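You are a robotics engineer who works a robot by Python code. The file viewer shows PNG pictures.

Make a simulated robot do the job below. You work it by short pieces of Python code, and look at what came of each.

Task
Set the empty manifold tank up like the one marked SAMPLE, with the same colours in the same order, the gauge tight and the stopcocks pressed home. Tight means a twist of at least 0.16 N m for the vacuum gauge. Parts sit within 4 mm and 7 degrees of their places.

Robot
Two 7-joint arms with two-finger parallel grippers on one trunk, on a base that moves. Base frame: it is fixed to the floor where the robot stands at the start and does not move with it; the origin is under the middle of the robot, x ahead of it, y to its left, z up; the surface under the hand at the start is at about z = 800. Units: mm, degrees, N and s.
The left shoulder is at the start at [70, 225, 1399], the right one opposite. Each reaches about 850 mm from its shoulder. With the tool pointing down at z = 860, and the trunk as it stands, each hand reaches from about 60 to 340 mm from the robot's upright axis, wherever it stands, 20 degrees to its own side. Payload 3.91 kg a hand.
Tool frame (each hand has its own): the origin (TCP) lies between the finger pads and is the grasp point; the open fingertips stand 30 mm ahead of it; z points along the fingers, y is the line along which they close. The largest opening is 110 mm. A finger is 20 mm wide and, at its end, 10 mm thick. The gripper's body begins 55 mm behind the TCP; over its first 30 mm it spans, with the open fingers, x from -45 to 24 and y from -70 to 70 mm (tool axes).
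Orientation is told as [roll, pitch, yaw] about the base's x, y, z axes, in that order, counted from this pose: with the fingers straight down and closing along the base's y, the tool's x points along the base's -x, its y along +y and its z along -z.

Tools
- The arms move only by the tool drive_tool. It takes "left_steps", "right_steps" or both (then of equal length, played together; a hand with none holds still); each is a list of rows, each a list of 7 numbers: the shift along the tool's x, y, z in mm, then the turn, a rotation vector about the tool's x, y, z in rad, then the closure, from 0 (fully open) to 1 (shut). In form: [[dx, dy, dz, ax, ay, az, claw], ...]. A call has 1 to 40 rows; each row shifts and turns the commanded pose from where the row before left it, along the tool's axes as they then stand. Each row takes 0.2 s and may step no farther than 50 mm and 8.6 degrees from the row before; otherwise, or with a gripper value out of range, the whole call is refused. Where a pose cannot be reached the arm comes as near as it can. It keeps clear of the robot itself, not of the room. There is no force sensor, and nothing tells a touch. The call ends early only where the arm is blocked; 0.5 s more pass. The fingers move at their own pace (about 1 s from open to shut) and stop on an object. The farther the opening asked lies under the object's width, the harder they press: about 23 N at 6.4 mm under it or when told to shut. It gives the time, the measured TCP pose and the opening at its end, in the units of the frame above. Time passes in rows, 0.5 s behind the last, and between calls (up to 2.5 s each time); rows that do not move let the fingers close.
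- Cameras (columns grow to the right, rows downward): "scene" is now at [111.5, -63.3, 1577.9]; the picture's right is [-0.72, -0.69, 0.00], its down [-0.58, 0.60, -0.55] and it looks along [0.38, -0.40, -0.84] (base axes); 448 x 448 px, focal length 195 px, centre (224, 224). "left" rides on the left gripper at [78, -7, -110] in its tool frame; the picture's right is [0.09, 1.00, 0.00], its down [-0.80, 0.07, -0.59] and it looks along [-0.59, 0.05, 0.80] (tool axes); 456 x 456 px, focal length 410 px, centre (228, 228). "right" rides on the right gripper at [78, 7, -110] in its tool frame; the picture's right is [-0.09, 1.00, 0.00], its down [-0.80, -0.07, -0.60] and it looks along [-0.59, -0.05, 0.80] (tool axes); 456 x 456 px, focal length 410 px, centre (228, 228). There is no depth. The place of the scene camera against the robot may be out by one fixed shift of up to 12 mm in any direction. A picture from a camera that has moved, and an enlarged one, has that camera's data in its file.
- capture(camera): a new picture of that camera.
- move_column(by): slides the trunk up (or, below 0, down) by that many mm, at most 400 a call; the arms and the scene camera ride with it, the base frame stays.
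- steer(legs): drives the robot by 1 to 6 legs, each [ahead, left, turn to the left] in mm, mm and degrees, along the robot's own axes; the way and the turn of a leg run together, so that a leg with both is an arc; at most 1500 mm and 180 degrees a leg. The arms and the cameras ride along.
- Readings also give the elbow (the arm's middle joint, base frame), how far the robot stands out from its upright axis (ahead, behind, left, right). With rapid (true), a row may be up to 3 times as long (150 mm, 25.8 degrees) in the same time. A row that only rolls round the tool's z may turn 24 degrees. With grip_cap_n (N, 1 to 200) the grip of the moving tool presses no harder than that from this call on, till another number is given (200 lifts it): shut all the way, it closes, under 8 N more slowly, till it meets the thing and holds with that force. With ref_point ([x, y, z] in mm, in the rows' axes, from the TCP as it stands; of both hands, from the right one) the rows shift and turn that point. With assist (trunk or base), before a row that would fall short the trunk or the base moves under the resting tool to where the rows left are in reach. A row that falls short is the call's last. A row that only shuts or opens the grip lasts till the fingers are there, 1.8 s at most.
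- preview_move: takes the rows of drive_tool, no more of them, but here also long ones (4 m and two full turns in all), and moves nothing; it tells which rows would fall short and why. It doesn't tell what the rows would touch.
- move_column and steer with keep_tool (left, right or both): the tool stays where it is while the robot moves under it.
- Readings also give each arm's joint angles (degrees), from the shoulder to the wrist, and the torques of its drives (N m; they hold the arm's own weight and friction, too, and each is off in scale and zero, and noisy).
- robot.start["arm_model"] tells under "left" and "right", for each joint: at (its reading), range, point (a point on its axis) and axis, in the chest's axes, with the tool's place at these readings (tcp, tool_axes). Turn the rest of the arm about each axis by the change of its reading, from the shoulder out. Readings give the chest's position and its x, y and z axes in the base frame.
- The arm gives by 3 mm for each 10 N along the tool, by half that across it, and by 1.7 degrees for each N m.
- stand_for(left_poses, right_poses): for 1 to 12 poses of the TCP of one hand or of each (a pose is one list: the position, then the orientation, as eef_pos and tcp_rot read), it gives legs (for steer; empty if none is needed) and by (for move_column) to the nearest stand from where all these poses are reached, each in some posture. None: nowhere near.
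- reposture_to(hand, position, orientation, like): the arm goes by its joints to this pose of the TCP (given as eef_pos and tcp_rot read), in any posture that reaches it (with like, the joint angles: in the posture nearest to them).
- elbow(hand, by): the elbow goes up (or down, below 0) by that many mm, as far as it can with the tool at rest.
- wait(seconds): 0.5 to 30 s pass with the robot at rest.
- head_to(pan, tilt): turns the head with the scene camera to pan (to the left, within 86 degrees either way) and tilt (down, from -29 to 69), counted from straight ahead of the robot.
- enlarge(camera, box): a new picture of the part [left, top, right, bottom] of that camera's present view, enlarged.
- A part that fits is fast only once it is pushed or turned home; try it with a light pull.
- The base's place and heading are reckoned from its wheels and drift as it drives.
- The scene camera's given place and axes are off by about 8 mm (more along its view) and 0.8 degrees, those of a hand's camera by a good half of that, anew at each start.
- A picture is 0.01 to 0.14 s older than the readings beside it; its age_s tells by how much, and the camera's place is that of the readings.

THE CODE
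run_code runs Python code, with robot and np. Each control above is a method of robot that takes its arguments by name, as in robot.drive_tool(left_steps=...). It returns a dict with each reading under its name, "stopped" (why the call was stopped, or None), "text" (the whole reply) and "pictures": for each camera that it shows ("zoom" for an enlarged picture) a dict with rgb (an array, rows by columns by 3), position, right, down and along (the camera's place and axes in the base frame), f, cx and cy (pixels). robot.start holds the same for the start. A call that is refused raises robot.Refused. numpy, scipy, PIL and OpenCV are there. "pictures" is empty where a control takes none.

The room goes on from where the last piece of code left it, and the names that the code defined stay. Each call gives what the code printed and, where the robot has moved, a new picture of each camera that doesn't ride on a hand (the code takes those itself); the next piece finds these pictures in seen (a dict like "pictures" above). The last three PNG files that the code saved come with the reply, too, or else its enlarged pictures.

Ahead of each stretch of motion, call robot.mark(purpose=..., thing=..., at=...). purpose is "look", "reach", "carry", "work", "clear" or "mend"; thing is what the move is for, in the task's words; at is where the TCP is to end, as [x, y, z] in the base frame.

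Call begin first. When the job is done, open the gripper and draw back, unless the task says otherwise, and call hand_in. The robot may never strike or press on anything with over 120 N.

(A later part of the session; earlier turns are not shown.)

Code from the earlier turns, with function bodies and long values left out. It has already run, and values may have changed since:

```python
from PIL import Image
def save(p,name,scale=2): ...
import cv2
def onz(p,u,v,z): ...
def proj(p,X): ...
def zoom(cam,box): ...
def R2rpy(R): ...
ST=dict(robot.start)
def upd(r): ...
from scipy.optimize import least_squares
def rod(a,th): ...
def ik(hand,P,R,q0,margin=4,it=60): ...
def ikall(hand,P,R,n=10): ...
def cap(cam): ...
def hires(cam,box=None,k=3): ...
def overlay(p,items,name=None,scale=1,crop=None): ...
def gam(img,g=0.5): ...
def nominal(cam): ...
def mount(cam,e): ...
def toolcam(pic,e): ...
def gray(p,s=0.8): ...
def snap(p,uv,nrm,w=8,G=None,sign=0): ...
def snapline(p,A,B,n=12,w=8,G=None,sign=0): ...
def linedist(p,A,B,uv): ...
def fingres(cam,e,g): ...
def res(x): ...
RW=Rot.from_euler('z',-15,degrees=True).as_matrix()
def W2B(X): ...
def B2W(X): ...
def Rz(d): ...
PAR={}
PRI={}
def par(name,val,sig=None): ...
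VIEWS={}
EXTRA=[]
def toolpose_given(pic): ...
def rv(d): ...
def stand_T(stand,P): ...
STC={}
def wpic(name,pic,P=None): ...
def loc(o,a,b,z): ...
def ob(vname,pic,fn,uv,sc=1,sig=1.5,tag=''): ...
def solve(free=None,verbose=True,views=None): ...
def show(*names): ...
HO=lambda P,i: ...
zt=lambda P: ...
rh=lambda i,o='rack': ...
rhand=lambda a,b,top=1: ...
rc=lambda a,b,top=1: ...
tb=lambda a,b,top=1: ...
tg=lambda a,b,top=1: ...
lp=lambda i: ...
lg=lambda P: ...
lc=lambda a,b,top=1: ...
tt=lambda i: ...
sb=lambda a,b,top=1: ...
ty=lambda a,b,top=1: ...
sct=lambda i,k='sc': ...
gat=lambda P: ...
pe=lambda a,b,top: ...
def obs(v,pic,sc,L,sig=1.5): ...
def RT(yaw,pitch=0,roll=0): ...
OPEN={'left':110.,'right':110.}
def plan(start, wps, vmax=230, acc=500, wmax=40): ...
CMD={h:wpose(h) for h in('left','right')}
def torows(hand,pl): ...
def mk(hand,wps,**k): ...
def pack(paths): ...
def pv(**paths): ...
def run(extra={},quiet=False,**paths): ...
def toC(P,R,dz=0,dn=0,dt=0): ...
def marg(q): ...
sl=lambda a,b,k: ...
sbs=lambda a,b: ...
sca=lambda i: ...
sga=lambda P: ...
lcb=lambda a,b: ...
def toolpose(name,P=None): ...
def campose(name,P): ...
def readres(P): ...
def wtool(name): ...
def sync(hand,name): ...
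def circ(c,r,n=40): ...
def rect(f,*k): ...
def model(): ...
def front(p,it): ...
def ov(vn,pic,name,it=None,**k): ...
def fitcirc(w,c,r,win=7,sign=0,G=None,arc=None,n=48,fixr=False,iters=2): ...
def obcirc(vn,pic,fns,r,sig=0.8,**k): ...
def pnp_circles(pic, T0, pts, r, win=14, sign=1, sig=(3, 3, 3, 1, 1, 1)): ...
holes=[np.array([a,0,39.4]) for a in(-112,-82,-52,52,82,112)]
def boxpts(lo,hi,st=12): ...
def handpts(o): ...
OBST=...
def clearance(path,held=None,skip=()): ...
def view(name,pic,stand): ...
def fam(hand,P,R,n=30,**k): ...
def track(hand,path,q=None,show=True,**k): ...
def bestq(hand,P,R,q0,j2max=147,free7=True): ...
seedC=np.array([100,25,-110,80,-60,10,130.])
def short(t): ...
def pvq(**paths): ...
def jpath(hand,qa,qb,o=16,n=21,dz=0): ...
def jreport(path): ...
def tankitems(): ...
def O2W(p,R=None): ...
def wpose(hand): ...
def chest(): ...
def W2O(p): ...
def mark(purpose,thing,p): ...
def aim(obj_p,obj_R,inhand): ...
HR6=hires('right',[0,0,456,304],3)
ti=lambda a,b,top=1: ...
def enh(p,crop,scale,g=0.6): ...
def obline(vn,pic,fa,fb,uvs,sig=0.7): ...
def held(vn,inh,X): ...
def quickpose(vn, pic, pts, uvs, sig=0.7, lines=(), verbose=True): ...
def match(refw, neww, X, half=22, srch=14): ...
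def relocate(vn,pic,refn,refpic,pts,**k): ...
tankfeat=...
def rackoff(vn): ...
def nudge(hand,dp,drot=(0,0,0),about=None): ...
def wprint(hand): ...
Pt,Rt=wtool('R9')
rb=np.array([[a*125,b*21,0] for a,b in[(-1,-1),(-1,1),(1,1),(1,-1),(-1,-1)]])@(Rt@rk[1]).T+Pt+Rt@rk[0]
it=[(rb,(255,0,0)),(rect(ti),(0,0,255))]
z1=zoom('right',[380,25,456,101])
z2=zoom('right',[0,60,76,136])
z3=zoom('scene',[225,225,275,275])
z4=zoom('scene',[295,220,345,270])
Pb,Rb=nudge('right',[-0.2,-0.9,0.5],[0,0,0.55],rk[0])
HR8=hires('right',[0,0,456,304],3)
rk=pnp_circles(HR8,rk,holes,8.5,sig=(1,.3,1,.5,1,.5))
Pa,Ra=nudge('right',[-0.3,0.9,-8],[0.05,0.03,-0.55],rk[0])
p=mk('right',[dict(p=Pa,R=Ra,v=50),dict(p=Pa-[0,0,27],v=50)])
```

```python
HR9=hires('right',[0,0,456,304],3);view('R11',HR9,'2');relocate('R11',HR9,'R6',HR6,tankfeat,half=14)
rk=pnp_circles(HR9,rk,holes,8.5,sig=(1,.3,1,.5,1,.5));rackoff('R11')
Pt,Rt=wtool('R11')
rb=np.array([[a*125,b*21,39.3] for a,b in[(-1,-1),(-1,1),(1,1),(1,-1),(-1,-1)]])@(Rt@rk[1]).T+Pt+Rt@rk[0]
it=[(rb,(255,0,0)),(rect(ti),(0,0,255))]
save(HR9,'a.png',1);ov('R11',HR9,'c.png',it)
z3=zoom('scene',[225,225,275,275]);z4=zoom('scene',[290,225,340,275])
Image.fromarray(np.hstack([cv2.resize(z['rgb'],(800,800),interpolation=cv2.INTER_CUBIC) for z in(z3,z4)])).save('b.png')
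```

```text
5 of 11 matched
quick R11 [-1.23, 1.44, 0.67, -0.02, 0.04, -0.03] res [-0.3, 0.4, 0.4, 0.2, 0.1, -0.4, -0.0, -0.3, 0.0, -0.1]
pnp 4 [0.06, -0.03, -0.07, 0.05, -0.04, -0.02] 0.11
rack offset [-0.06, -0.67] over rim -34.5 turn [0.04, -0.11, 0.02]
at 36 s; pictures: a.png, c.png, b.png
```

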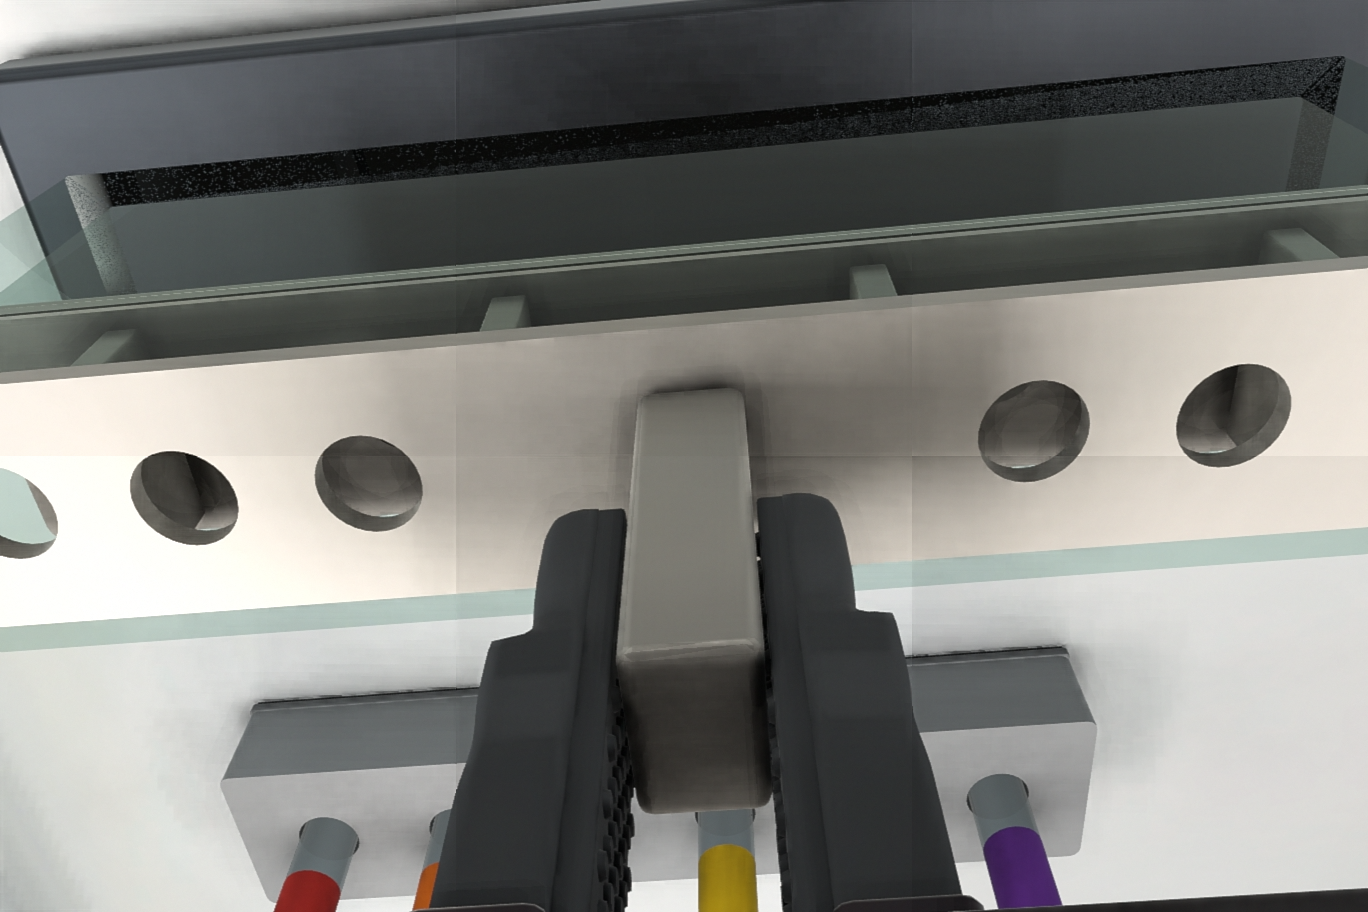

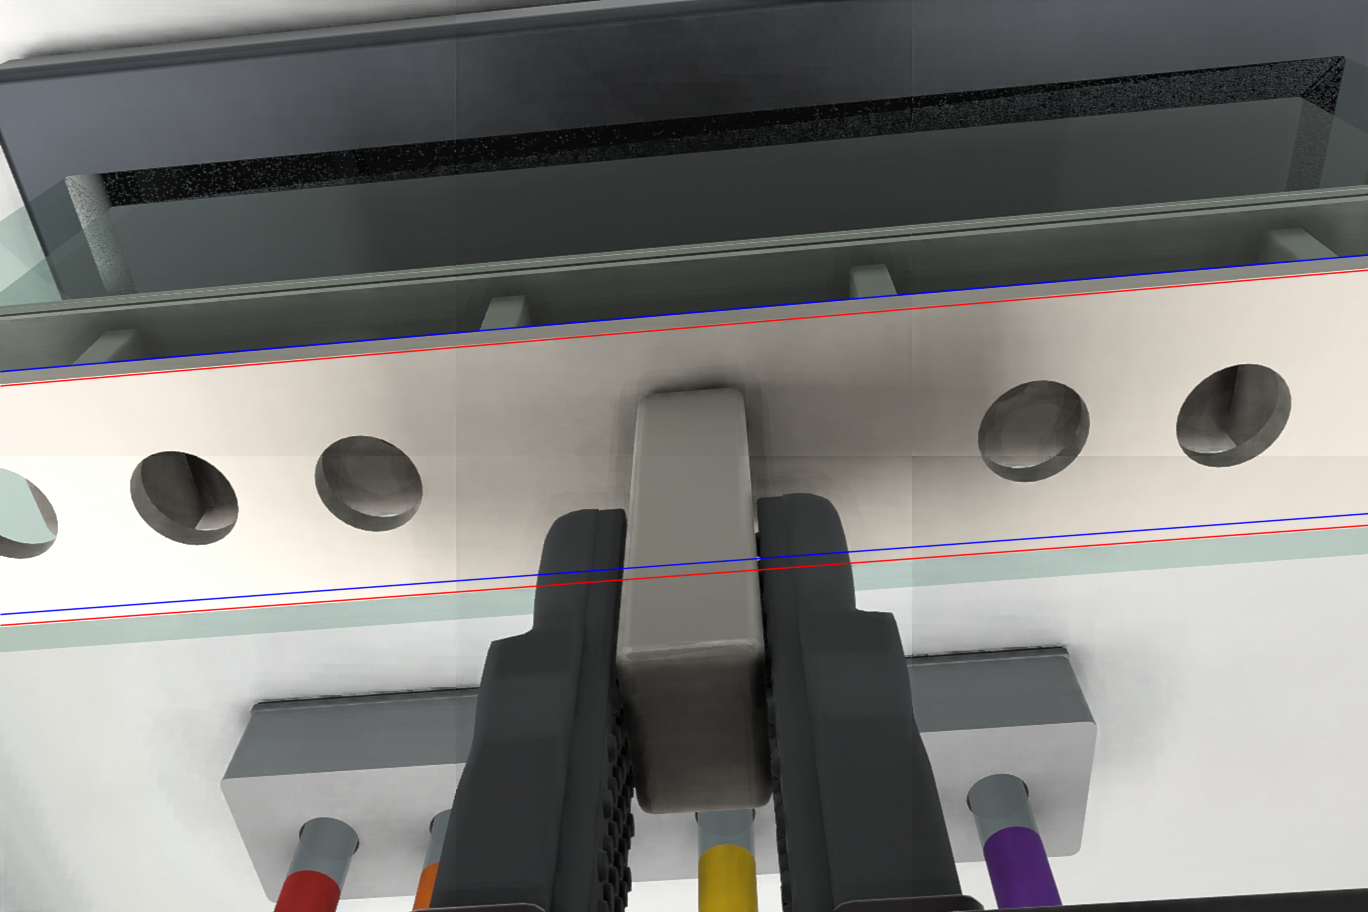

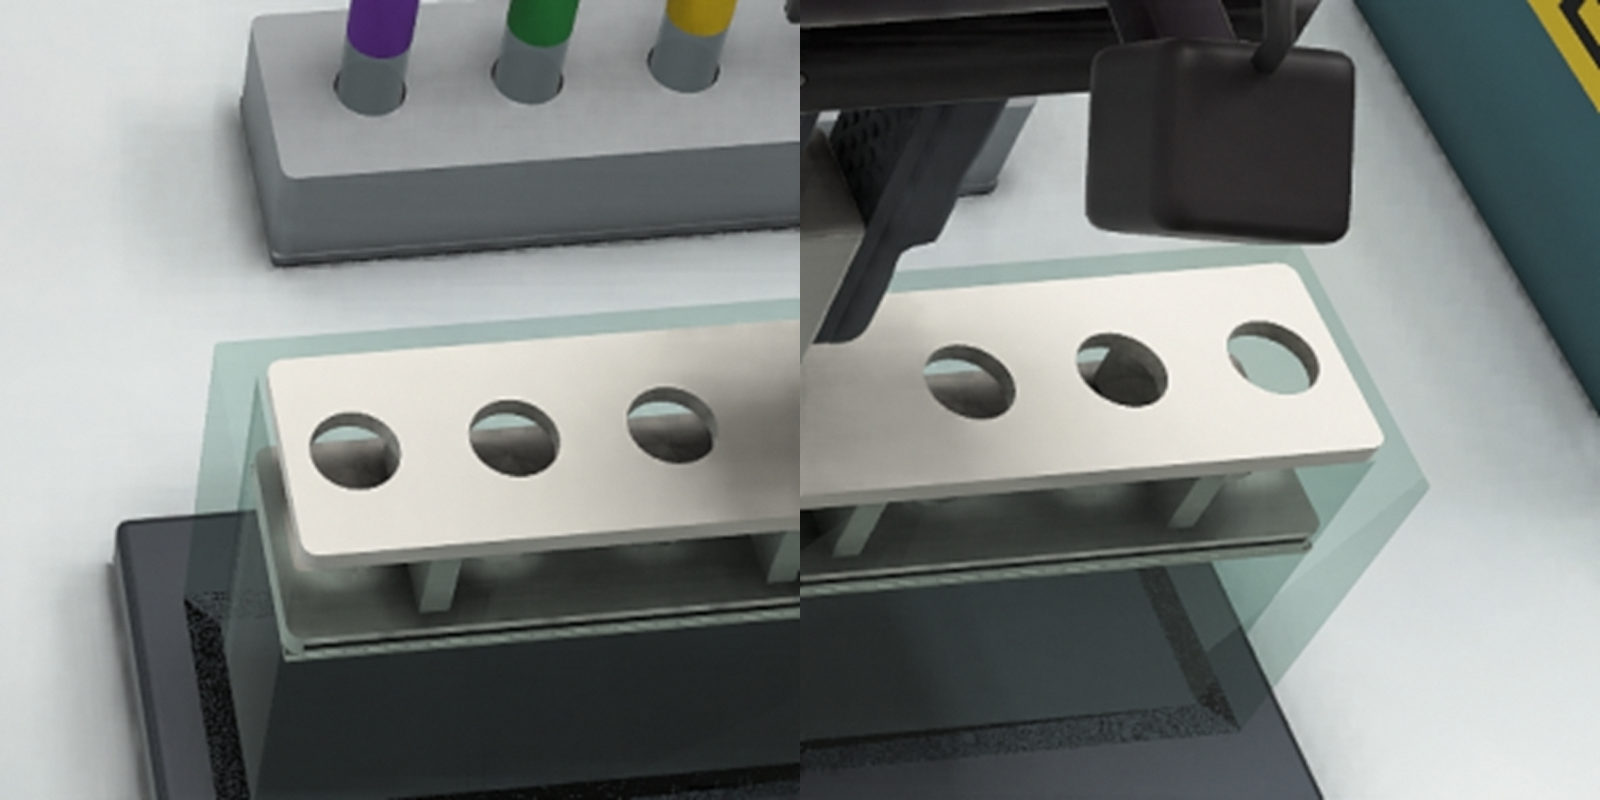

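```python
Pa,Ra=nudge('right',[0.7,0,7],[0,0,-0.1]);Pb,Rb=nudge('right',[1.5,0,7],[0,0,-0.2])
r=run(right=[(Pa,Ra,0),(Pb,Rb,0),(Pb-[0,0,2.5],Rb,0),(Pb-[0,0,6],Rb,0)])
```

```text
right [ 541.8 -236.4  971.4] [-0.2 -0.1 -0.1] open 15.8 q [-46.9, 138.9, 43.1, 116.6, -62.4, 20.7, 157.2] tq [9.58, 3.18, 5.6, -1.94, -0.17, 0.24, 0.19]
   off from aim [ 0.1  1.5 -1.5] [-0.33, -0.06, -0.32] t 37.1
at 37 s; pictures: scene
```

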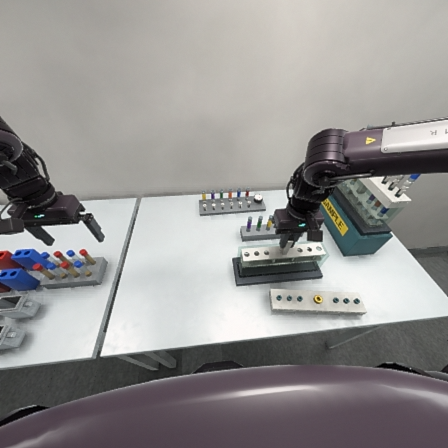

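```python
P,R=CMD['right']
p=mk('right',[dict(p=[P[0]-0.2,P[1],926],v=90),dict(p=[P[0]-0.2,P[1],917],v=30)])
r=run(right=p)
HR9=hires('right',[0,0,456,304],3);view('R12',HR9,'2')
rk=pnp_circles(HR9,rk,holes,8.5,sig=(1,.3,1,.5,1,.5));rackoff('R12')
ov('R12',HR9,'a.png',tankitems()+[(rect(ti,0),(255,255,0))])
```

```text
right [ 541.  -237.6  920. ] [-0.1 -0.1 -0.1] open 15.8 q [-54.2, 139.7, 41.5, 115.1, -58.0, 14.3, 157.2] tq [6.79, 4.09, 3.74, -0.56, 0.03, 0.35, 0.25]
   off from aim [-0.4  0.3  3. ] [-0.23, -0.06, -0.32] t 38.5
pnp 4 [-0.03, -0.06, -0.04, 0.05, 0.01, -0.2] 0.07
rack offset [-0.96, 0.03] over rim -92.3 turn [0.1, -0.0, 0.02]
at 38 s; pictures: scene, a.png
```

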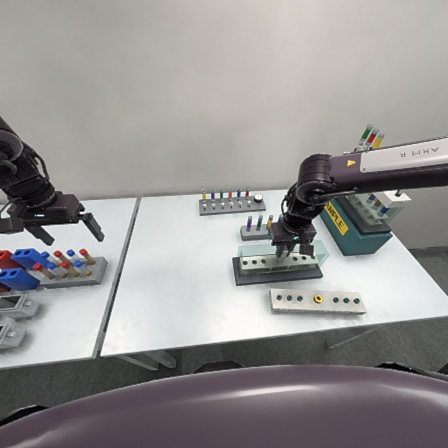

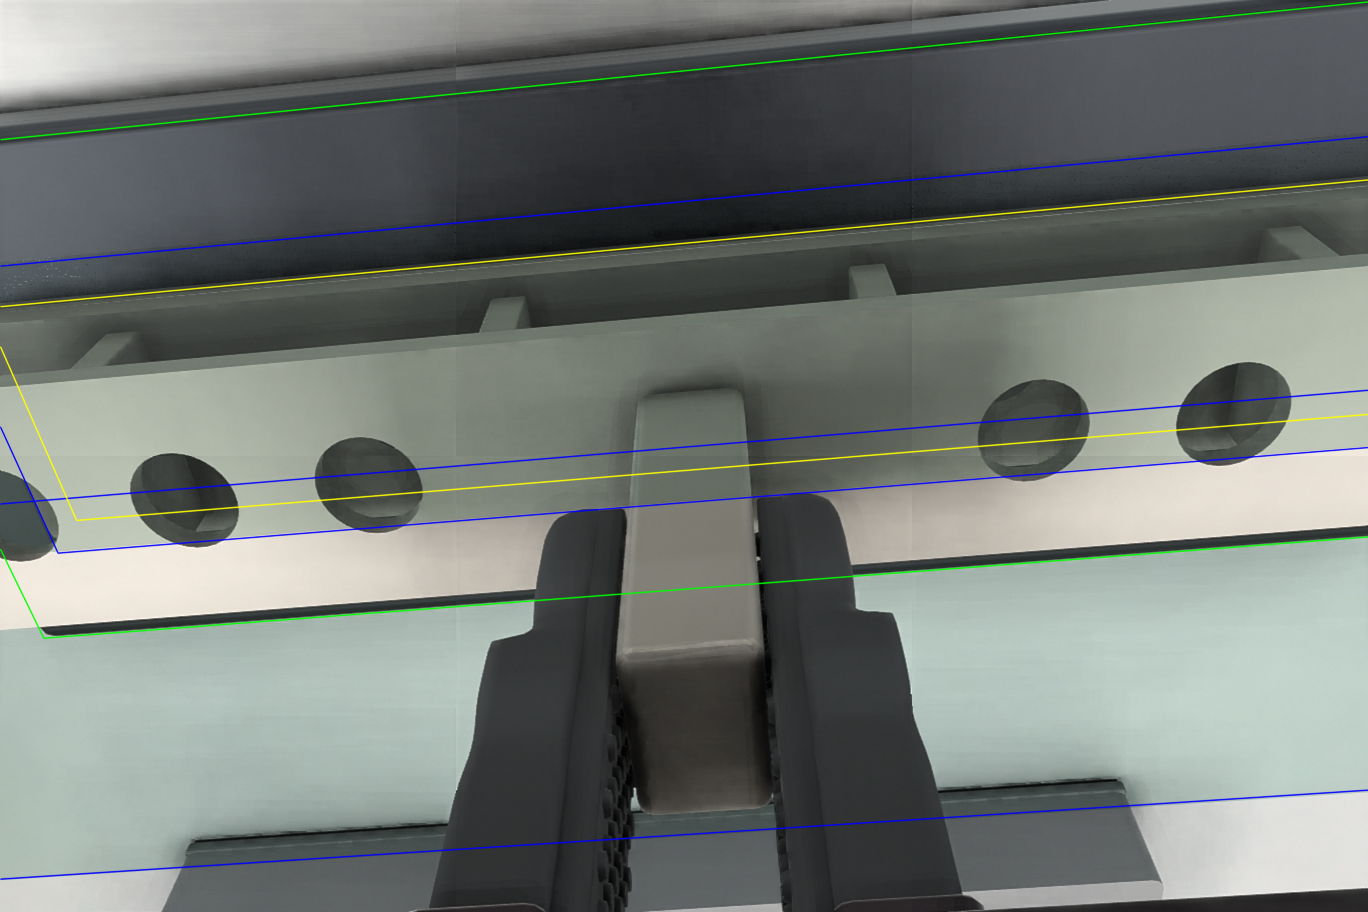

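```python
OBST['tank']=([513,-370,790],[570,-105,925])
up=np.array([525,-237,1060.])
p0=plan((*CMD['right'],30),[dict(p=CMD['right'][0]+[0,0,60],r=30),dict(p=up)]);qa=track('right',p0,show=False)[-1];print(qa)
for end in[[692,-165,1010],[660,-165,1040],[640,-165,1060]]:
    qb,m=bestq('right',*toC(end,RT(0.4)),seedC);print(end,qb,m)
    jp=jpath('right',qa,qb,o=30);jreport(jp);clearance(jp)
for P,R,o in jp[::2]: print(P,R[:,2].round(2).tolist())
for k,P in dict(tL=[692,-165,911],tLh=[692,-165,1036],tR=[692,-354,911],tRh=[692,-354,1036],hL=[541,-125,930],hLh=[541,-125,1036],hR=[541,-349,930],hRh=[541,-349,1036]).items():
    q,m=bestq('right',*toC(P,RT(0.4)),seedC);print(k,q,round(m))
for k,(P,y) in dict(lid=([415,-319,835],82),lidhi=([415,-319,980],82),lidon=([541,-237,940],90)).items():
    q,m=bestq('right',*toC(P,RT(y)),seedC-[0,0,0,0,0,0,90]);print(k,q,round(m))
```

```text
[-35.2 136.6  47.  117.7 -71.7  32.3 154.4]
[692, -165, 1010] [ 119.6   14.6 -130.8   71.6  -67.8   37.2  143.3] 16.180048604096715
  dev 181.0 sink 71.0 tilt 53 nmin 525.0 tmin -416.0 {'ped': 69, 'samp': 69, 'samp2': 14, 'samp3': 19, 'tank': 0, 'lid': 119, 'tubes': 38, 'tray': 150}
[660, -165, 1040] [ 126.7   18.2 -130.7   81.8  -67.7   38.1  147.8] 16.287960926202334
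  dev 166.0 sink 56.0 tilt 53 nmin 525.0 tmin -402.0 {'ped': 98, 'samp': 95, 'samp2': 44, 'samp3': 36, 'tank': 22, 'lid': 145, 'tubes': 82, 'tray': 194}
[640, -165, 1060] [ 131.2   20.1 -130.8   87.2  -67.8   39.4  150.2] 16.198433914760408
  dev 158.0 sink 52.0 tilt 52 nmin 525.0 tmin -395.0 {'ped': 116, 'samp': 111, 'samp2': 60, 'samp3': 44, 'tank': 43, 'lid': 158, 'tubes': 108, 'tray': 221}
[ 524.9 -237.  1060. ] [0.0, 0.0, -1.0]
[ 535.5 -327.8 1085.5] [0.09, 0.1, -0.99]
[ 529.1 -383.8 1082.2] [0.17, 0.26, -0.95]
[ 528.5 -394.5 1056.6] [0.22, 0.45, -0.87]
[ 542.1 -360.2 1027.5] [0.21, 0.63, -0.75]
[ 562.3 -292.8 1010.5] [0.13, 0.75, -0.65]
[ 576.1 -212.7 1007.5] [-0.02, 0.79, -0.61]
[ 579.3 -143.8 1009.6] [-0.16, 0.73, -0.66]
[ 582.3 -107.1 1010. ] [-0.22, 0.57, -0.79]
[ 601.2 -114.4 1018. ] [-0.17, 0.31, -0.94]
[ 640. -165. 1060.] [-0.0, 0.0, -1.0]
tL [ 106.6   16.1 -127.2   69.5  -64.2   26.   143.5] 20
tLh [ 122.8   13.6 -132.    71.   -69.    40.6  142.4] 15
tR [ 107.    35.6 -130.3   66.1  -67.3   24.7  119.9] 17
tRh [ 123.5   31.4 -138.1   66.3  -75.1   37.2  117. ] 9
hL [ 117.6   26.  -124.5  110.   -61.5   16.1  169.9] 23
hLh [ 135.3   25.3 -125.5  111.5  -62.5   32.6  170.7] 21
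hR [ 124.5   61.  -134.8  109.   -71.8   10.8  132.7] 12
hRh [ 145.1   56.1 -141.6  109.6  -78.6   25.1  132.1] 5
lid [ 100.    77.4 -124.5  128.8  -68.8  -13.4   55.9] 15
lidhi [ 154.2   76.4 -147.5  138.9  -84.5   12.7   63.9] 0
lidon [ 122.1   45.  -129.6  113.9  -66.6   14.1   63.8] 17
at 38 s; pictures: none, as the robot has not moved
```

```python
P,R=CMD['right'];park=np.array([453,-428,1045.])
p=[(P+[0,0,1.5],R,28)]+plan((P+[0,0,1.5],R,28),[dict(p=P+[0,0,95],r=45),dict(p=park,R=RT(0),o=40)])
OPEN['right']=28;clearance(p,skip=['tank']);t=pv(right=p);assert 'every row' in t
mark('clear','tube rack',park)
r=run(right=p);assert not r['stopped']
mark('reach','collection tubes (stand for the left hand)',[566,-10,1031])
r=upd(robot.steer(legs=[[7,-332,0]]));print(r['stopped'],ST['robot x, y, heading'],B2W([*ST['robot x, y, heading'][:2],0]));wprint('right');wprint('left')
STC['3']=np.array([*ST['robot x, y, heading'][:2],0]);par('st_3',[0,0,-0.1],[5,5,0.5]);STAND='3'
HS7=hires('scene',[112,150,336,337],4);view('S7',HS7,'3');ov('S7',HS7,'a.png',tankitems())
```

```text
{'ped': 154, 'samp': 152, 'samp2': 108, 'samp3': 107, 'lid': 84, 'tubes': 119, 'tray': 245}
10 rows: every row is in reach
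right [ 451.9 -423.  1044.2] [-0.5  0.1 -0.3] open 39.6 q [6.6, 126.8, -5.9, 124.0, -69.4, 30.3, 125.4] tq [4.01, 14.69, 5.15, -2.55, -0.05, 0.01, 0.07]
   off from aim [-1.1  5.  -0.8] [-0.5, 0.1, -0.35] t 41.4
None [13.3, -384.8, -14.3] [ 112.4 -368.2    0. ]
right [ 463.  -768.4 1044.5] [-0.1  0.1  0.6] open 39.6 q [6.7, 126.6, -6.1, 123.9, -69.4, 30.4, 125.3] tq [3.99, 14.27, 5.32, -2.8, 0.02, 0.08, 0.05]
left [ 562.9  -29.5 1030.6] [0.  0.1 1.1] open 110.0 q [-28.9, 132.4, 25.2, 107.9, -66.8, 30.7, 135.0] tq [12.62, 7.56, 6.86, -4.66, 0.1, 0.08, -0.07]
at 44 s; pictures: scene, a.png
```

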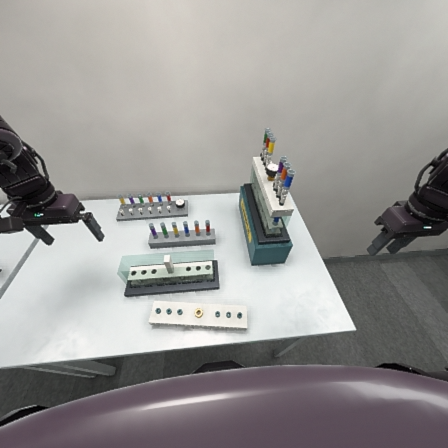

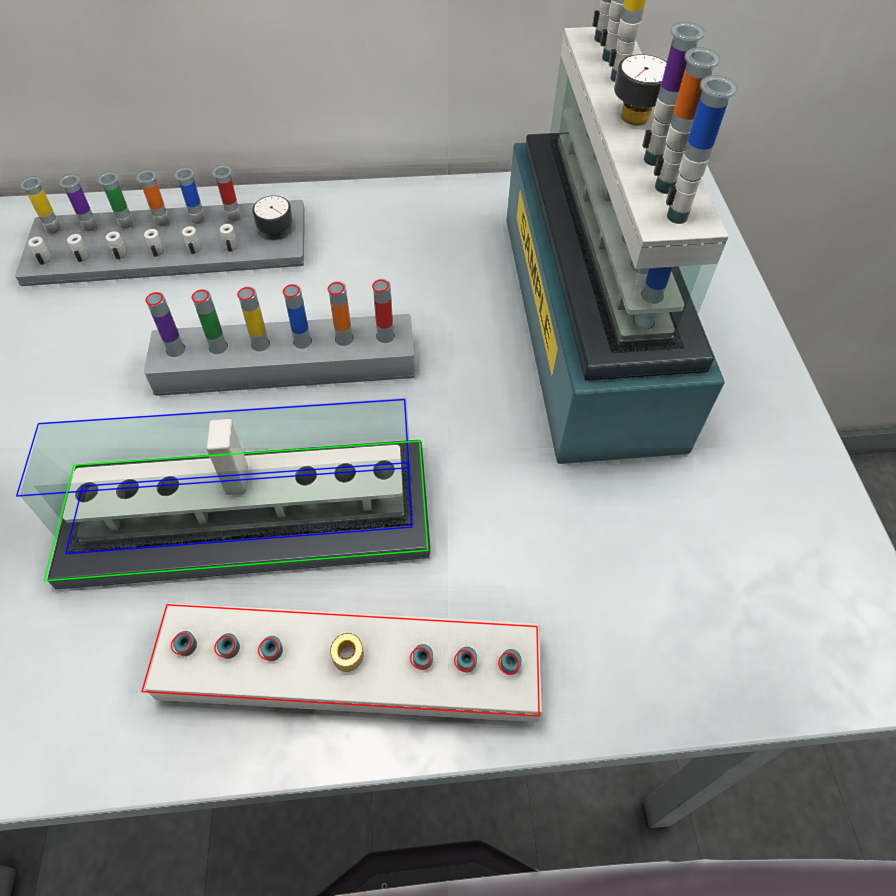

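```python
w=wpic('R6',HR6)
for i in(0,2): print(fitcirc(w,tt(i)(PAR),6.8,6),tt(i)(PAR))
Image.fromarray(cv2.resize(HR6['rgb'][660:900,900:1100],None,fx=4,fy=4,interpolation=cv2.INTER_CUBIC)).save('a.png')
z=zoom('scene',[140,212,220,252+40]);z=zoom('scene',[245,190,295,240])
qa=np.array(ST['left_joint angles'])
for end in[[692,-165,1030],[692,-203,1030],[660,-165,1050]]:
    qb,m=bestq('left',*toC(end,RT(180.4)),seedC-[0,0,0,0,0,0,160]);print(end,qb,m)
    jp=jpath('left',qa,qb,o=110);jreport(jp);clearance(jp)
for P,R,o in jp[::2]: print(P,R[:,2].round(2).tolist())
for yaw in(180,0):
  for k,P in dict(tL=[692,-165,911],tLh=[692,-165,1036],tR=[692,-354,911],tRh=[692,-354,1036],hL=[541,-125,930],hLh=[541,-125,1036],hR=[541,-349,930],hRh=[541,-349,1036]).items():
    q,m=bestq('left',*toC(P,RT(yaw)),seedC-[0,0,0,0,0,0,yaw]);print(yaw,k,q,round(m))
print('wall',onz(wpic('S7',HS7),860,452,0),'table back',onz(wpic('S7',HS7),400,178,799))
```

```text
(array([ 690.9, -165.2,  903.1]), np.float64(7.664690967523399), 0.05159267121194233) [ 690.9 -165.1  903.1]
(array([ 691.4, -241. ,  903.1]), np.float64(7.654684053675757), 0.04350008056622823) [ 691.5 -240.9  903.1]
[692, -165, 1030] [ 123.7   20.5 -133.1   74.3  -70.1   37.9  -41.8] 13.944606006225722
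  dev 134.0 sink 120.0 tilt 48 nmin 522.0 tmin -212.0 {'ped': 218, 'samp': 224, 'samp2': 244, 'samp3': 275, 'tank': 0, 'lid': 85, 'tubes': 16, 'tray': 111}
[692, -203, 1030] [ 123.2   16.1 -131.9   73.7  -68.9   39.   -37.3] 15.058693980849082
  dev 128.0 sink 118.0 tilt 51 nmin 525.0 tmin -245.0 {'ped': 186, 'samp': 192, 'samp2': 210, 'samp3': 240, 'tank': 0, 'lid': 86, 'tubes': 13, 'tray': 111}
[660, -165, 1050] [ 129.7   24.5 -133.1   84.2  -70.1   37.7  -37.7] 13.948085145831772
  dev 116.0 sink 90.0 tilt 48 nmin 521.0 tmin -218.0 {'ped': 220, 'samp': 223, 'samp2': 237, 'samp3': 262, 'tank': 0, 'lid': 98, 'tubes': 37, 'tray': 146}
[ 560.1  -25.8 1030.2] [0.0, -0.0, -1.0]
[ 542.8   48.2 1040.2] [0.09, -0.11, -0.99]
[ 524.6   79.6 1020.3] [0.16, -0.27, -0.95]
[522.6  66.9 985.4] [0.2, -0.44, -0.88]
[538.5  17.4 954.9] [0.18, -0.6, -0.78]
[562.  -54.2 940.8] [0.1, -0.71, -0.7]
[ 581.5 -129.2  942.8] [-0.02, -0.74, -0.67]
[ 593.8 -188.6  953.3] [-0.13, -0.68, -0.72]
[ 605.8 -217.5  967.9] [-0.19, -0.52, -0.83]
[ 627.8 -208.9  994.1] [-0.14, -0.29, -0.95]
[ 660.  -165.  1049.9] [0.0, 0.0, -1.0]
180 tL [ 107.9   23.4 -128.    73.1  -65.    24.3  -41. ] 19
180 tLh [ 124.4   20.2 -133.4   74.1  -70.4   38.7  -42.4] 14
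180 tR [ 104.1   -4.1 -126.    57.3  -65.1   31.3  -26.8] 19
180 tRh [ 120.5   -6.  -130.4   59.5  -67.4   47.6  -26.6] 17
180 hL [ 121.8   48.7 -130.6  114.6  -67.6   12.2  -29.7] 16
180 hLh [ 141.6   45.3 -134.8  115.6  -71.8   28.6  -29.7] 12
180 hR [ 117.1    9.9 -121.6  103.   -58.6   20.3    0.7] 25
180 hRh [ 133.9   10.4 -121.   104.6  -58.    36.5    1.9] 26
0 tL [ 107.9   23.4 -128.    73.1  -65.    24.3  139. ] 19
0 tLh [ 124.4   20.2 -133.3   74.2  -70.3   38.7  137.6] 14
0 tR [ 104.1   -4.1 -126.    57.4  -65.1   31.3  153.2] 19
0 tRh [ 120.5   -6.  -130.4   59.5  -67.4   47.5  153.4] 17
0 hL [ 121.8   48.7 -130.6  114.6  -67.6   12.2  150.3] 16
0 hLh [ 141.6   45.3 -134.8  115.6  -71.8   28.6  150.3] 12
0 hR [ 117.1    9.9 -121.6  103.   -58.6   20.3  180.7] 25
0 hRh [ 133.9   10.4 -121.   104.6  -58.    36.5  181.9] 26
wall [  985.3 -1296.      0. ] table back [ 957.3 -378.8  799. ]
at 44 s; pictures: a.png
```

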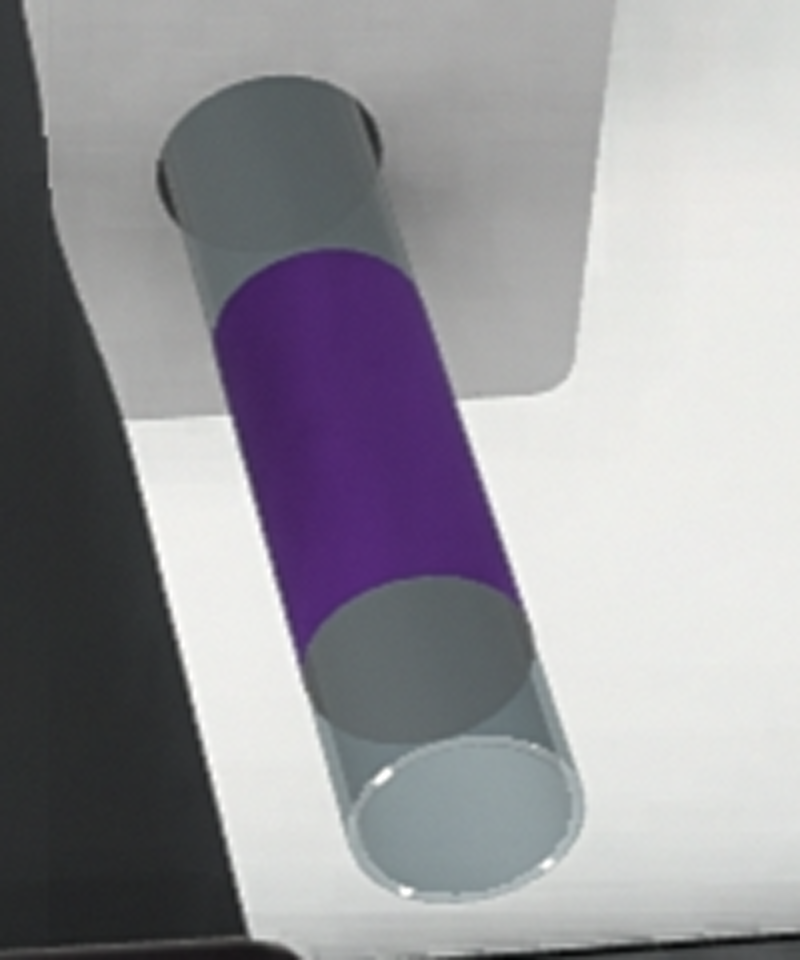

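```python
obs('S7',HS7,1,[(lp(5-i),uv) for i,uv in enumerate([(184,642),(227,645),(270,647),(422,656),(466,658),(510,661)])]+[(lg,(347,651)),(lc(1,1),(166,604)),(lc(1,-1),(539,626)),(lc(-1,-1),(541,716)),(lc(-1,1),(142,692)),(tb(-1,-1),(429,550)),(tb(1,-1),(421,441)),(tb(-1,1),(47,580)),(pe(0,0,0),(559,463)),(pe(0,1,0),(691,453)),(ty(0,1,0),(303,265)),(gat,(272,208))]+[(tt(i),uv) for i,uv in enumerate([(155,299),(201,296),(246,294),(291,291),(336,289),(381,286)])])
EXTRA_ALL=list(EXTRA);EXTRA[:]=[]
solve(free=['st_3','v_S7'],views=['S7']);show('st_3','v_S7');EXTRA[:]=EXTRA_ALL
def quat_rpy_O(R):
    Rs,t=stand_T(STAND,PAR);return R2rpy(Rs.T@RW@R)
CMD['left']=wpose('left');P,R=CMD['left']
tube=lambda i:tt(i)(PAR)
end=np.r_[tube(1)[:2],1050];Rt_=RT(180.4)
mark('reach','green tube',np.r_[tube(1)[:2],911])
p=mk('left',[dict(p=P+[15,0,40],o=28,v=80)]);r=run(left=p)
qb,m=bestq('left',*toC(end,Rt_),seedC-[0,0,0,0,0,0,160]);print(qb,m)
r=upd(robot.reposture_to(hand='left',position=W2O(end).tolist(),orientation=quat_rpy_O(Rt_).tolist(),like=qb.tolist()))
print(r['stopped'],ST['time']);wprint('left');CMD['left']=(end,Rt_)
HL4=hires('left',[0,0,456,304],3);view('L4',HL4,'3')
par('rackin',[*PAR['tank'][:2],PAR['tank'][2]+90],[1,1,0.3]);par('rackz',17.5,1.5)
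ri=lambda i:(lambda P:loc(P['rackin'],HO(P,i),0,zt(P)+P['rackz'][0]+P['rackd'][2]))
def items2(): return [(circ(ri(i)(PAR),8.5),(255,0,0)) for i in range(6)]+[(circ(tt(i)(PAR),8),(255,0,0)) for i in range(6)]+[(rect(sb),(0,255,0)),(rect(tg),(0,0,255)),(rect(tb),(0,255,0))]
ov('L4',HL4,'a.png',items2())
```

```text
rms 0.61 outliers []
st_3 [-0.49, 1.31, -0.22] +- [1.58, 1.92, 0.16]
v_S7 [-0.03, 0.07, -0.17, 0.07, -0.03, -0.01] +- [1.17, 1.17, 0.87, 0.13, 0.11, 0.14]
left [ 579.7  -26.7 1069.5] [-0.1  0.1  1.1] open 28.6 q [-27.3, 136.3, 26.6, 102.8, -69.7, 36.5, 132.2] tq [14.05, 6.25, 6.51, -4.76, -0.08, -0.12, 0.03]
   off from aim [ 1.   1.2 -1.1] [-0.1, -0.0, 0.0] t 45.7
[ 125.7   15.6 -132.7   73.9  -69.7   41.2  -37.5] 14.348879130911639
None 51.7
left [ 691.6 -203.4 1050.1] [  -0.2   -0.3 -179.4] open 28.6 q [125.5, 16.7, -131.0, 74.1, -71.7, 40.2, -38.5] tq [19.81, -0.48, 5.79, -5.44, -0.03, -0.06, 0.04]
at 52 s; pictures: scene, a.png
```

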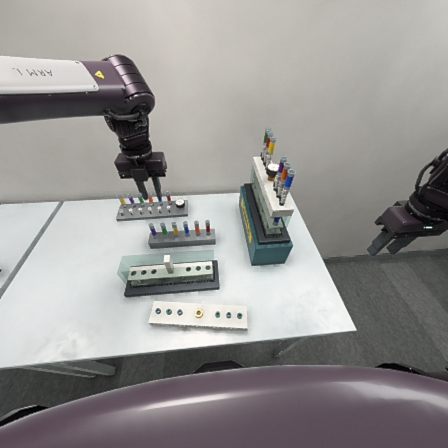

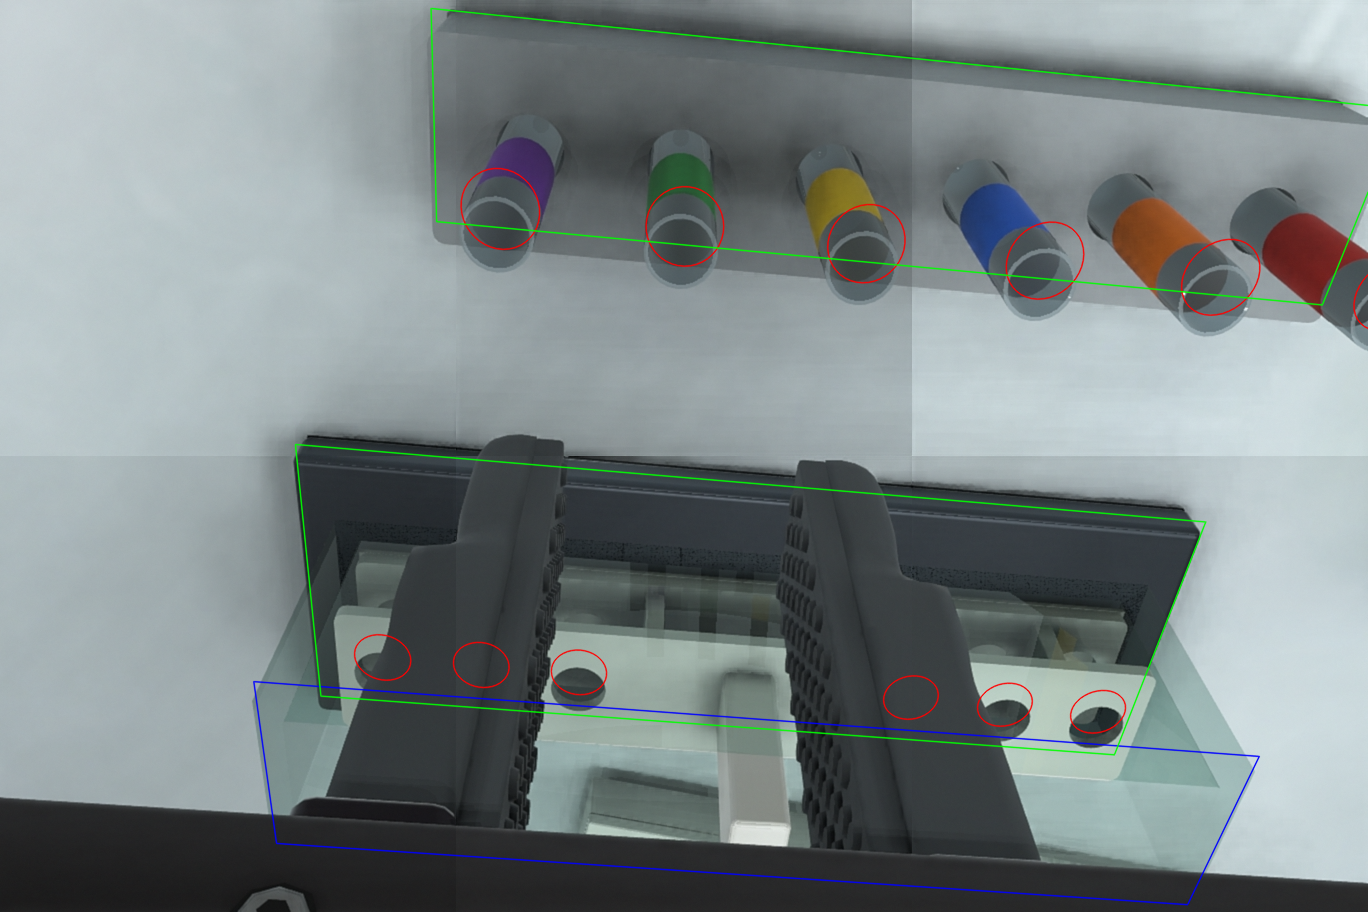

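```python
PRI['v_L4']=(np.zeros(6),np.array([6]*3+[.4]*3));VIEWS['L4']['stale']=True
L4o=[(tt(i),uv) for i,uv in enumerate([(498,233),(681,251),(861,268),(1038,284),(1213,300)])]+[(sb(1,1,0),(447,12)),(sb(1,1),(429,30)),(sb(-1,1),(433,243)),(sb(-1,-1),(1319,324)),(tb(1,1,0),(306,435)),(tb(1,-1,0),(1185,508)),(tb(1,1),(293,460)),(tb(1,-1),(1201,535)),(tg(1,1,0),(335,520)),(tg(1,-1,0),(1148,585)),(ri(3),(578,689)),(ri(0),(1096,727)),(ri(1),(1004,720))]
obs('L4',HL4,1,L4o,2)
EXTRA[:]=[];solve(free=['v_L4'],views=['L4']);EXTRA[:]=EXTRA_ALL;show('v_L4')
Pt,Rt=wtool('L4');print(Pt,R2rpy(Rt));print(wpose('left')[0])
ov('L4',HL4,'a.png',items2())
HS8=hires('scene',[105,140,180,214],6);view('S8',HS8,'3')
def fingers(P,R,o):
    it=[]
    for s in(-1,1):
        it.append((np.array([[9.5,s*o/2,0],[9.5,s*o/2,30],[-9.5,s*o/2,30],[-9.5,s*o/2,0]])@R.T+P,(255,0,0)))
    it.append((np.array([[24,-70,-55],[24,70,-55],[-24,70,-55],[-24,-70,-55],[24,-70,-55]])@R.T+P,(255,255,0)))
    return it
HS8g=dict(HS8,rgb=gam(HS8['rgb'],0.6))
ov('S8',HS8g,'b.png',fingers(*wpose('left'),28.6)+[(circ(sct(i,'ca')(PAR),10),(0,255,0)) for i in range(6)],scale=2)
```

```text
rms 0.74 outliers []
v_L4 [4.1, -1.43, -1.87, -0.06, -0.0, -0.1] +- [0.42, 0.44, 0.47, 0.11, 0.12, 0.07]
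[ 692.8 -202.4 1049.7] [  -0.2   -0.2 -179.5]
[ 691.6 -203.4 1050.1]
at 52 s; pictures: a.png, b.png
```

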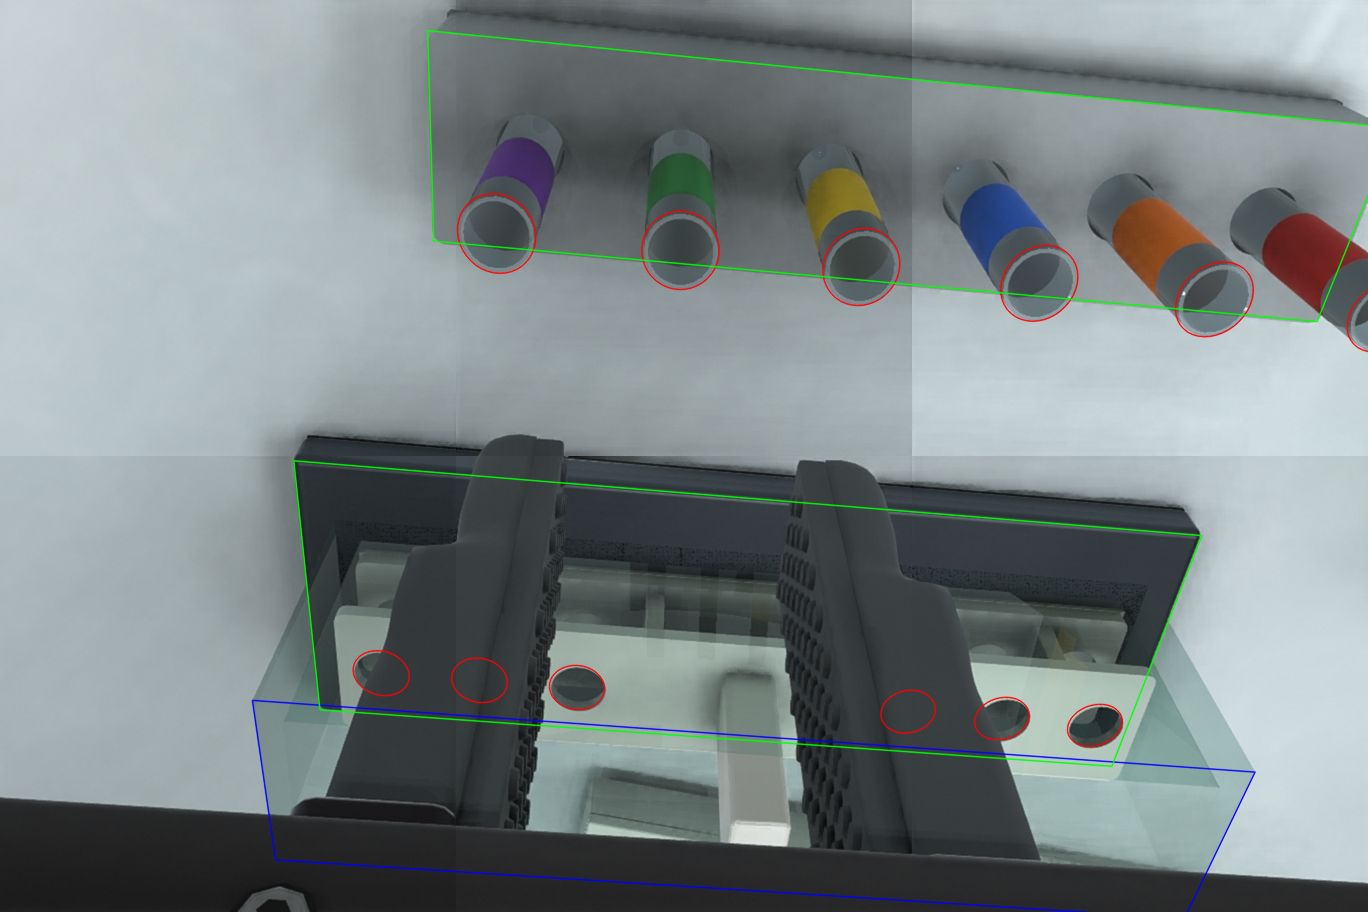

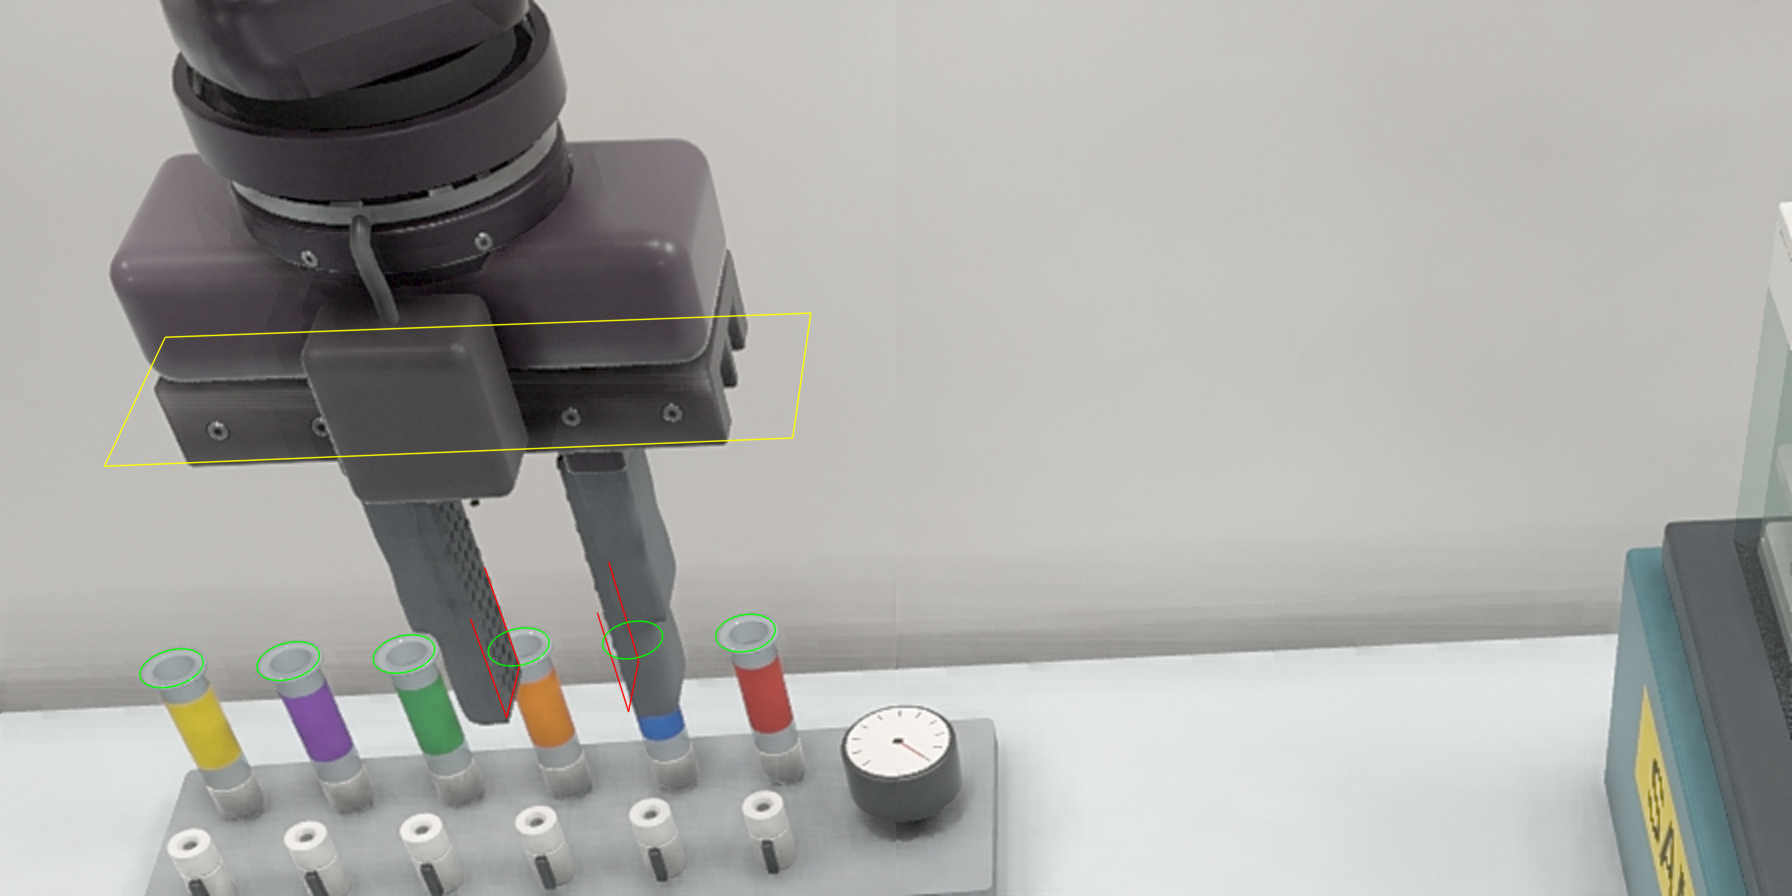

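```python
lib3=r'''
def lookcam(pic,P,R):
    p,C=mount(pic['cam'],PAR['m_'+pic['cam']]);C=R@C;d=dict(pic);d.update(position=P+R@p,right=C[:,0],down=C[:,1],along=C[:,2]);return d
def locate(pic,pts,uvs,prior=None,sig=0.7,sp=1.5,sr=0.2,verbose=True):
    P0,R0=prior or pic['w0'];pts=np.array(pts,float).reshape(-1,3);uvs=np.array(uvs,float).reshape(-1,2);d={k:pic[k] for k in('f','cx','cy','cam')}
    f=lambda e:np.r_[(proj(lookcam(d,P0+e[:3],rv(e[3:])@R0),pts)-uvs).ravel()/sig,e[:3]/sp,e[3:]/sr]
    s=least_squares(f,np.zeros(6),loss='soft_l1',f_scale=2);e=s.x;pic['w']=(P0+e[:3],rv(e[3:])@R0)
    if verbose: print('locate n',len(pts),'vs reading',np.round(e,2).tolist(),'max px',(np.abs(s.fun[:-6]).max()*sig).round(1) if len(pts) else None)
    return lookcam(pic,*pic['w'])
def shot(box=(0,0,456,304),k=3,hand='left'):
    p=hires(hand,list(box),k);p['w0']=wpose(hand);p['w']=p['w0'];return p
def W_(pic): return lookcam(pic,*pic['w'])
def circfeat(pic,feats,win=9,q=0.08):
    w=W_(pic);G=gray(pic);P=[];U=[];H,Wd=pic['rgb'].shape[:2]
    for c,r,sign in feats:
        u=proj(w,c)[0]
        if not(25<u[0]<Wd-25 and 25<u[1]<H-25) or (c-w['position'])@w['along']<30: continue
        try: cc,rr,qq=fitcirc(w,c,r,win,sign,G,iters=3)
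        except Exception as e: continue
        if qq<q and abs(rr-r)<0.3: P.append(c);U.append(proj(w,cc)[0])
    return P,U
def draw(pic,it,name=None,**k):
    w=W_(pic);return overlay(w,front(w,it),name,**k)
'''
exec(lib3)
HL4['w0']=wpose('left');HL4['w']=wtool('L4');w=W_(HL4)
for i in range(5):
    c,rr,q=fitcirc(w,tube(i),7.5,6,iters=3);print(i,(c-tube(i)).round(2).tolist(),round(rr,2),round(q,3))
for i in(0,3):
    c,rr,q=fitcirc(w,ri(i)(PAR),8.5,6,iters=3);print('hole',i,(c-ri(i)(PAR)).round(2).tolist(),round(rr,2),round(q,3))
CMD['left']=(HL4['w'][0]*0.5+wpose('left')[0]*0.5,RT(180.4))
g=np.r_[tube(1)[:2],911];Rg=RT(180.4)
p=mk('left',[dict(p=g+[0,0,40],R=Rg,o=25,r=10),dict(p=g,o=25,v=110)]);p+=[(g,Rg,0)]
r=run(left=p)
HL5=shot();draw(HL5,items2(),'a.png')
```

```text
0 [-0.2, 0.01, 0.0] 6.74 0.024
1 [-0.24, -0.09, 0.0] 6.73 0.018
2 [-0.25, -0.22, 0.0] 6.73 0.02
3 [-0.27, -0.31, 0.0] 6.73 0.023
4 [-0.52, 0.11, 0.0] 7.23 0.088
hole 0 [-0.79, -0.65, 0.0] 8.33 0.022
hole 3 [-0.7, -0.43, 0.0] 8.37 0.02
left [ 689.2 -203.2  911.1] [  -0.1   -0.2 -179.4] open 14.0 q [107.7, 20.0, -126.7, 74.2, -64.8, 24.0, -35.8] tq [20.98, 0.35, 6.68, -3.52, 0.04, -0.06, -0.02]
   off from aim [-2.  -0.2  0.1] [0.1, 0.2, 0.18] t 53.9
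at 54 s; pictures: scene, a.png
```

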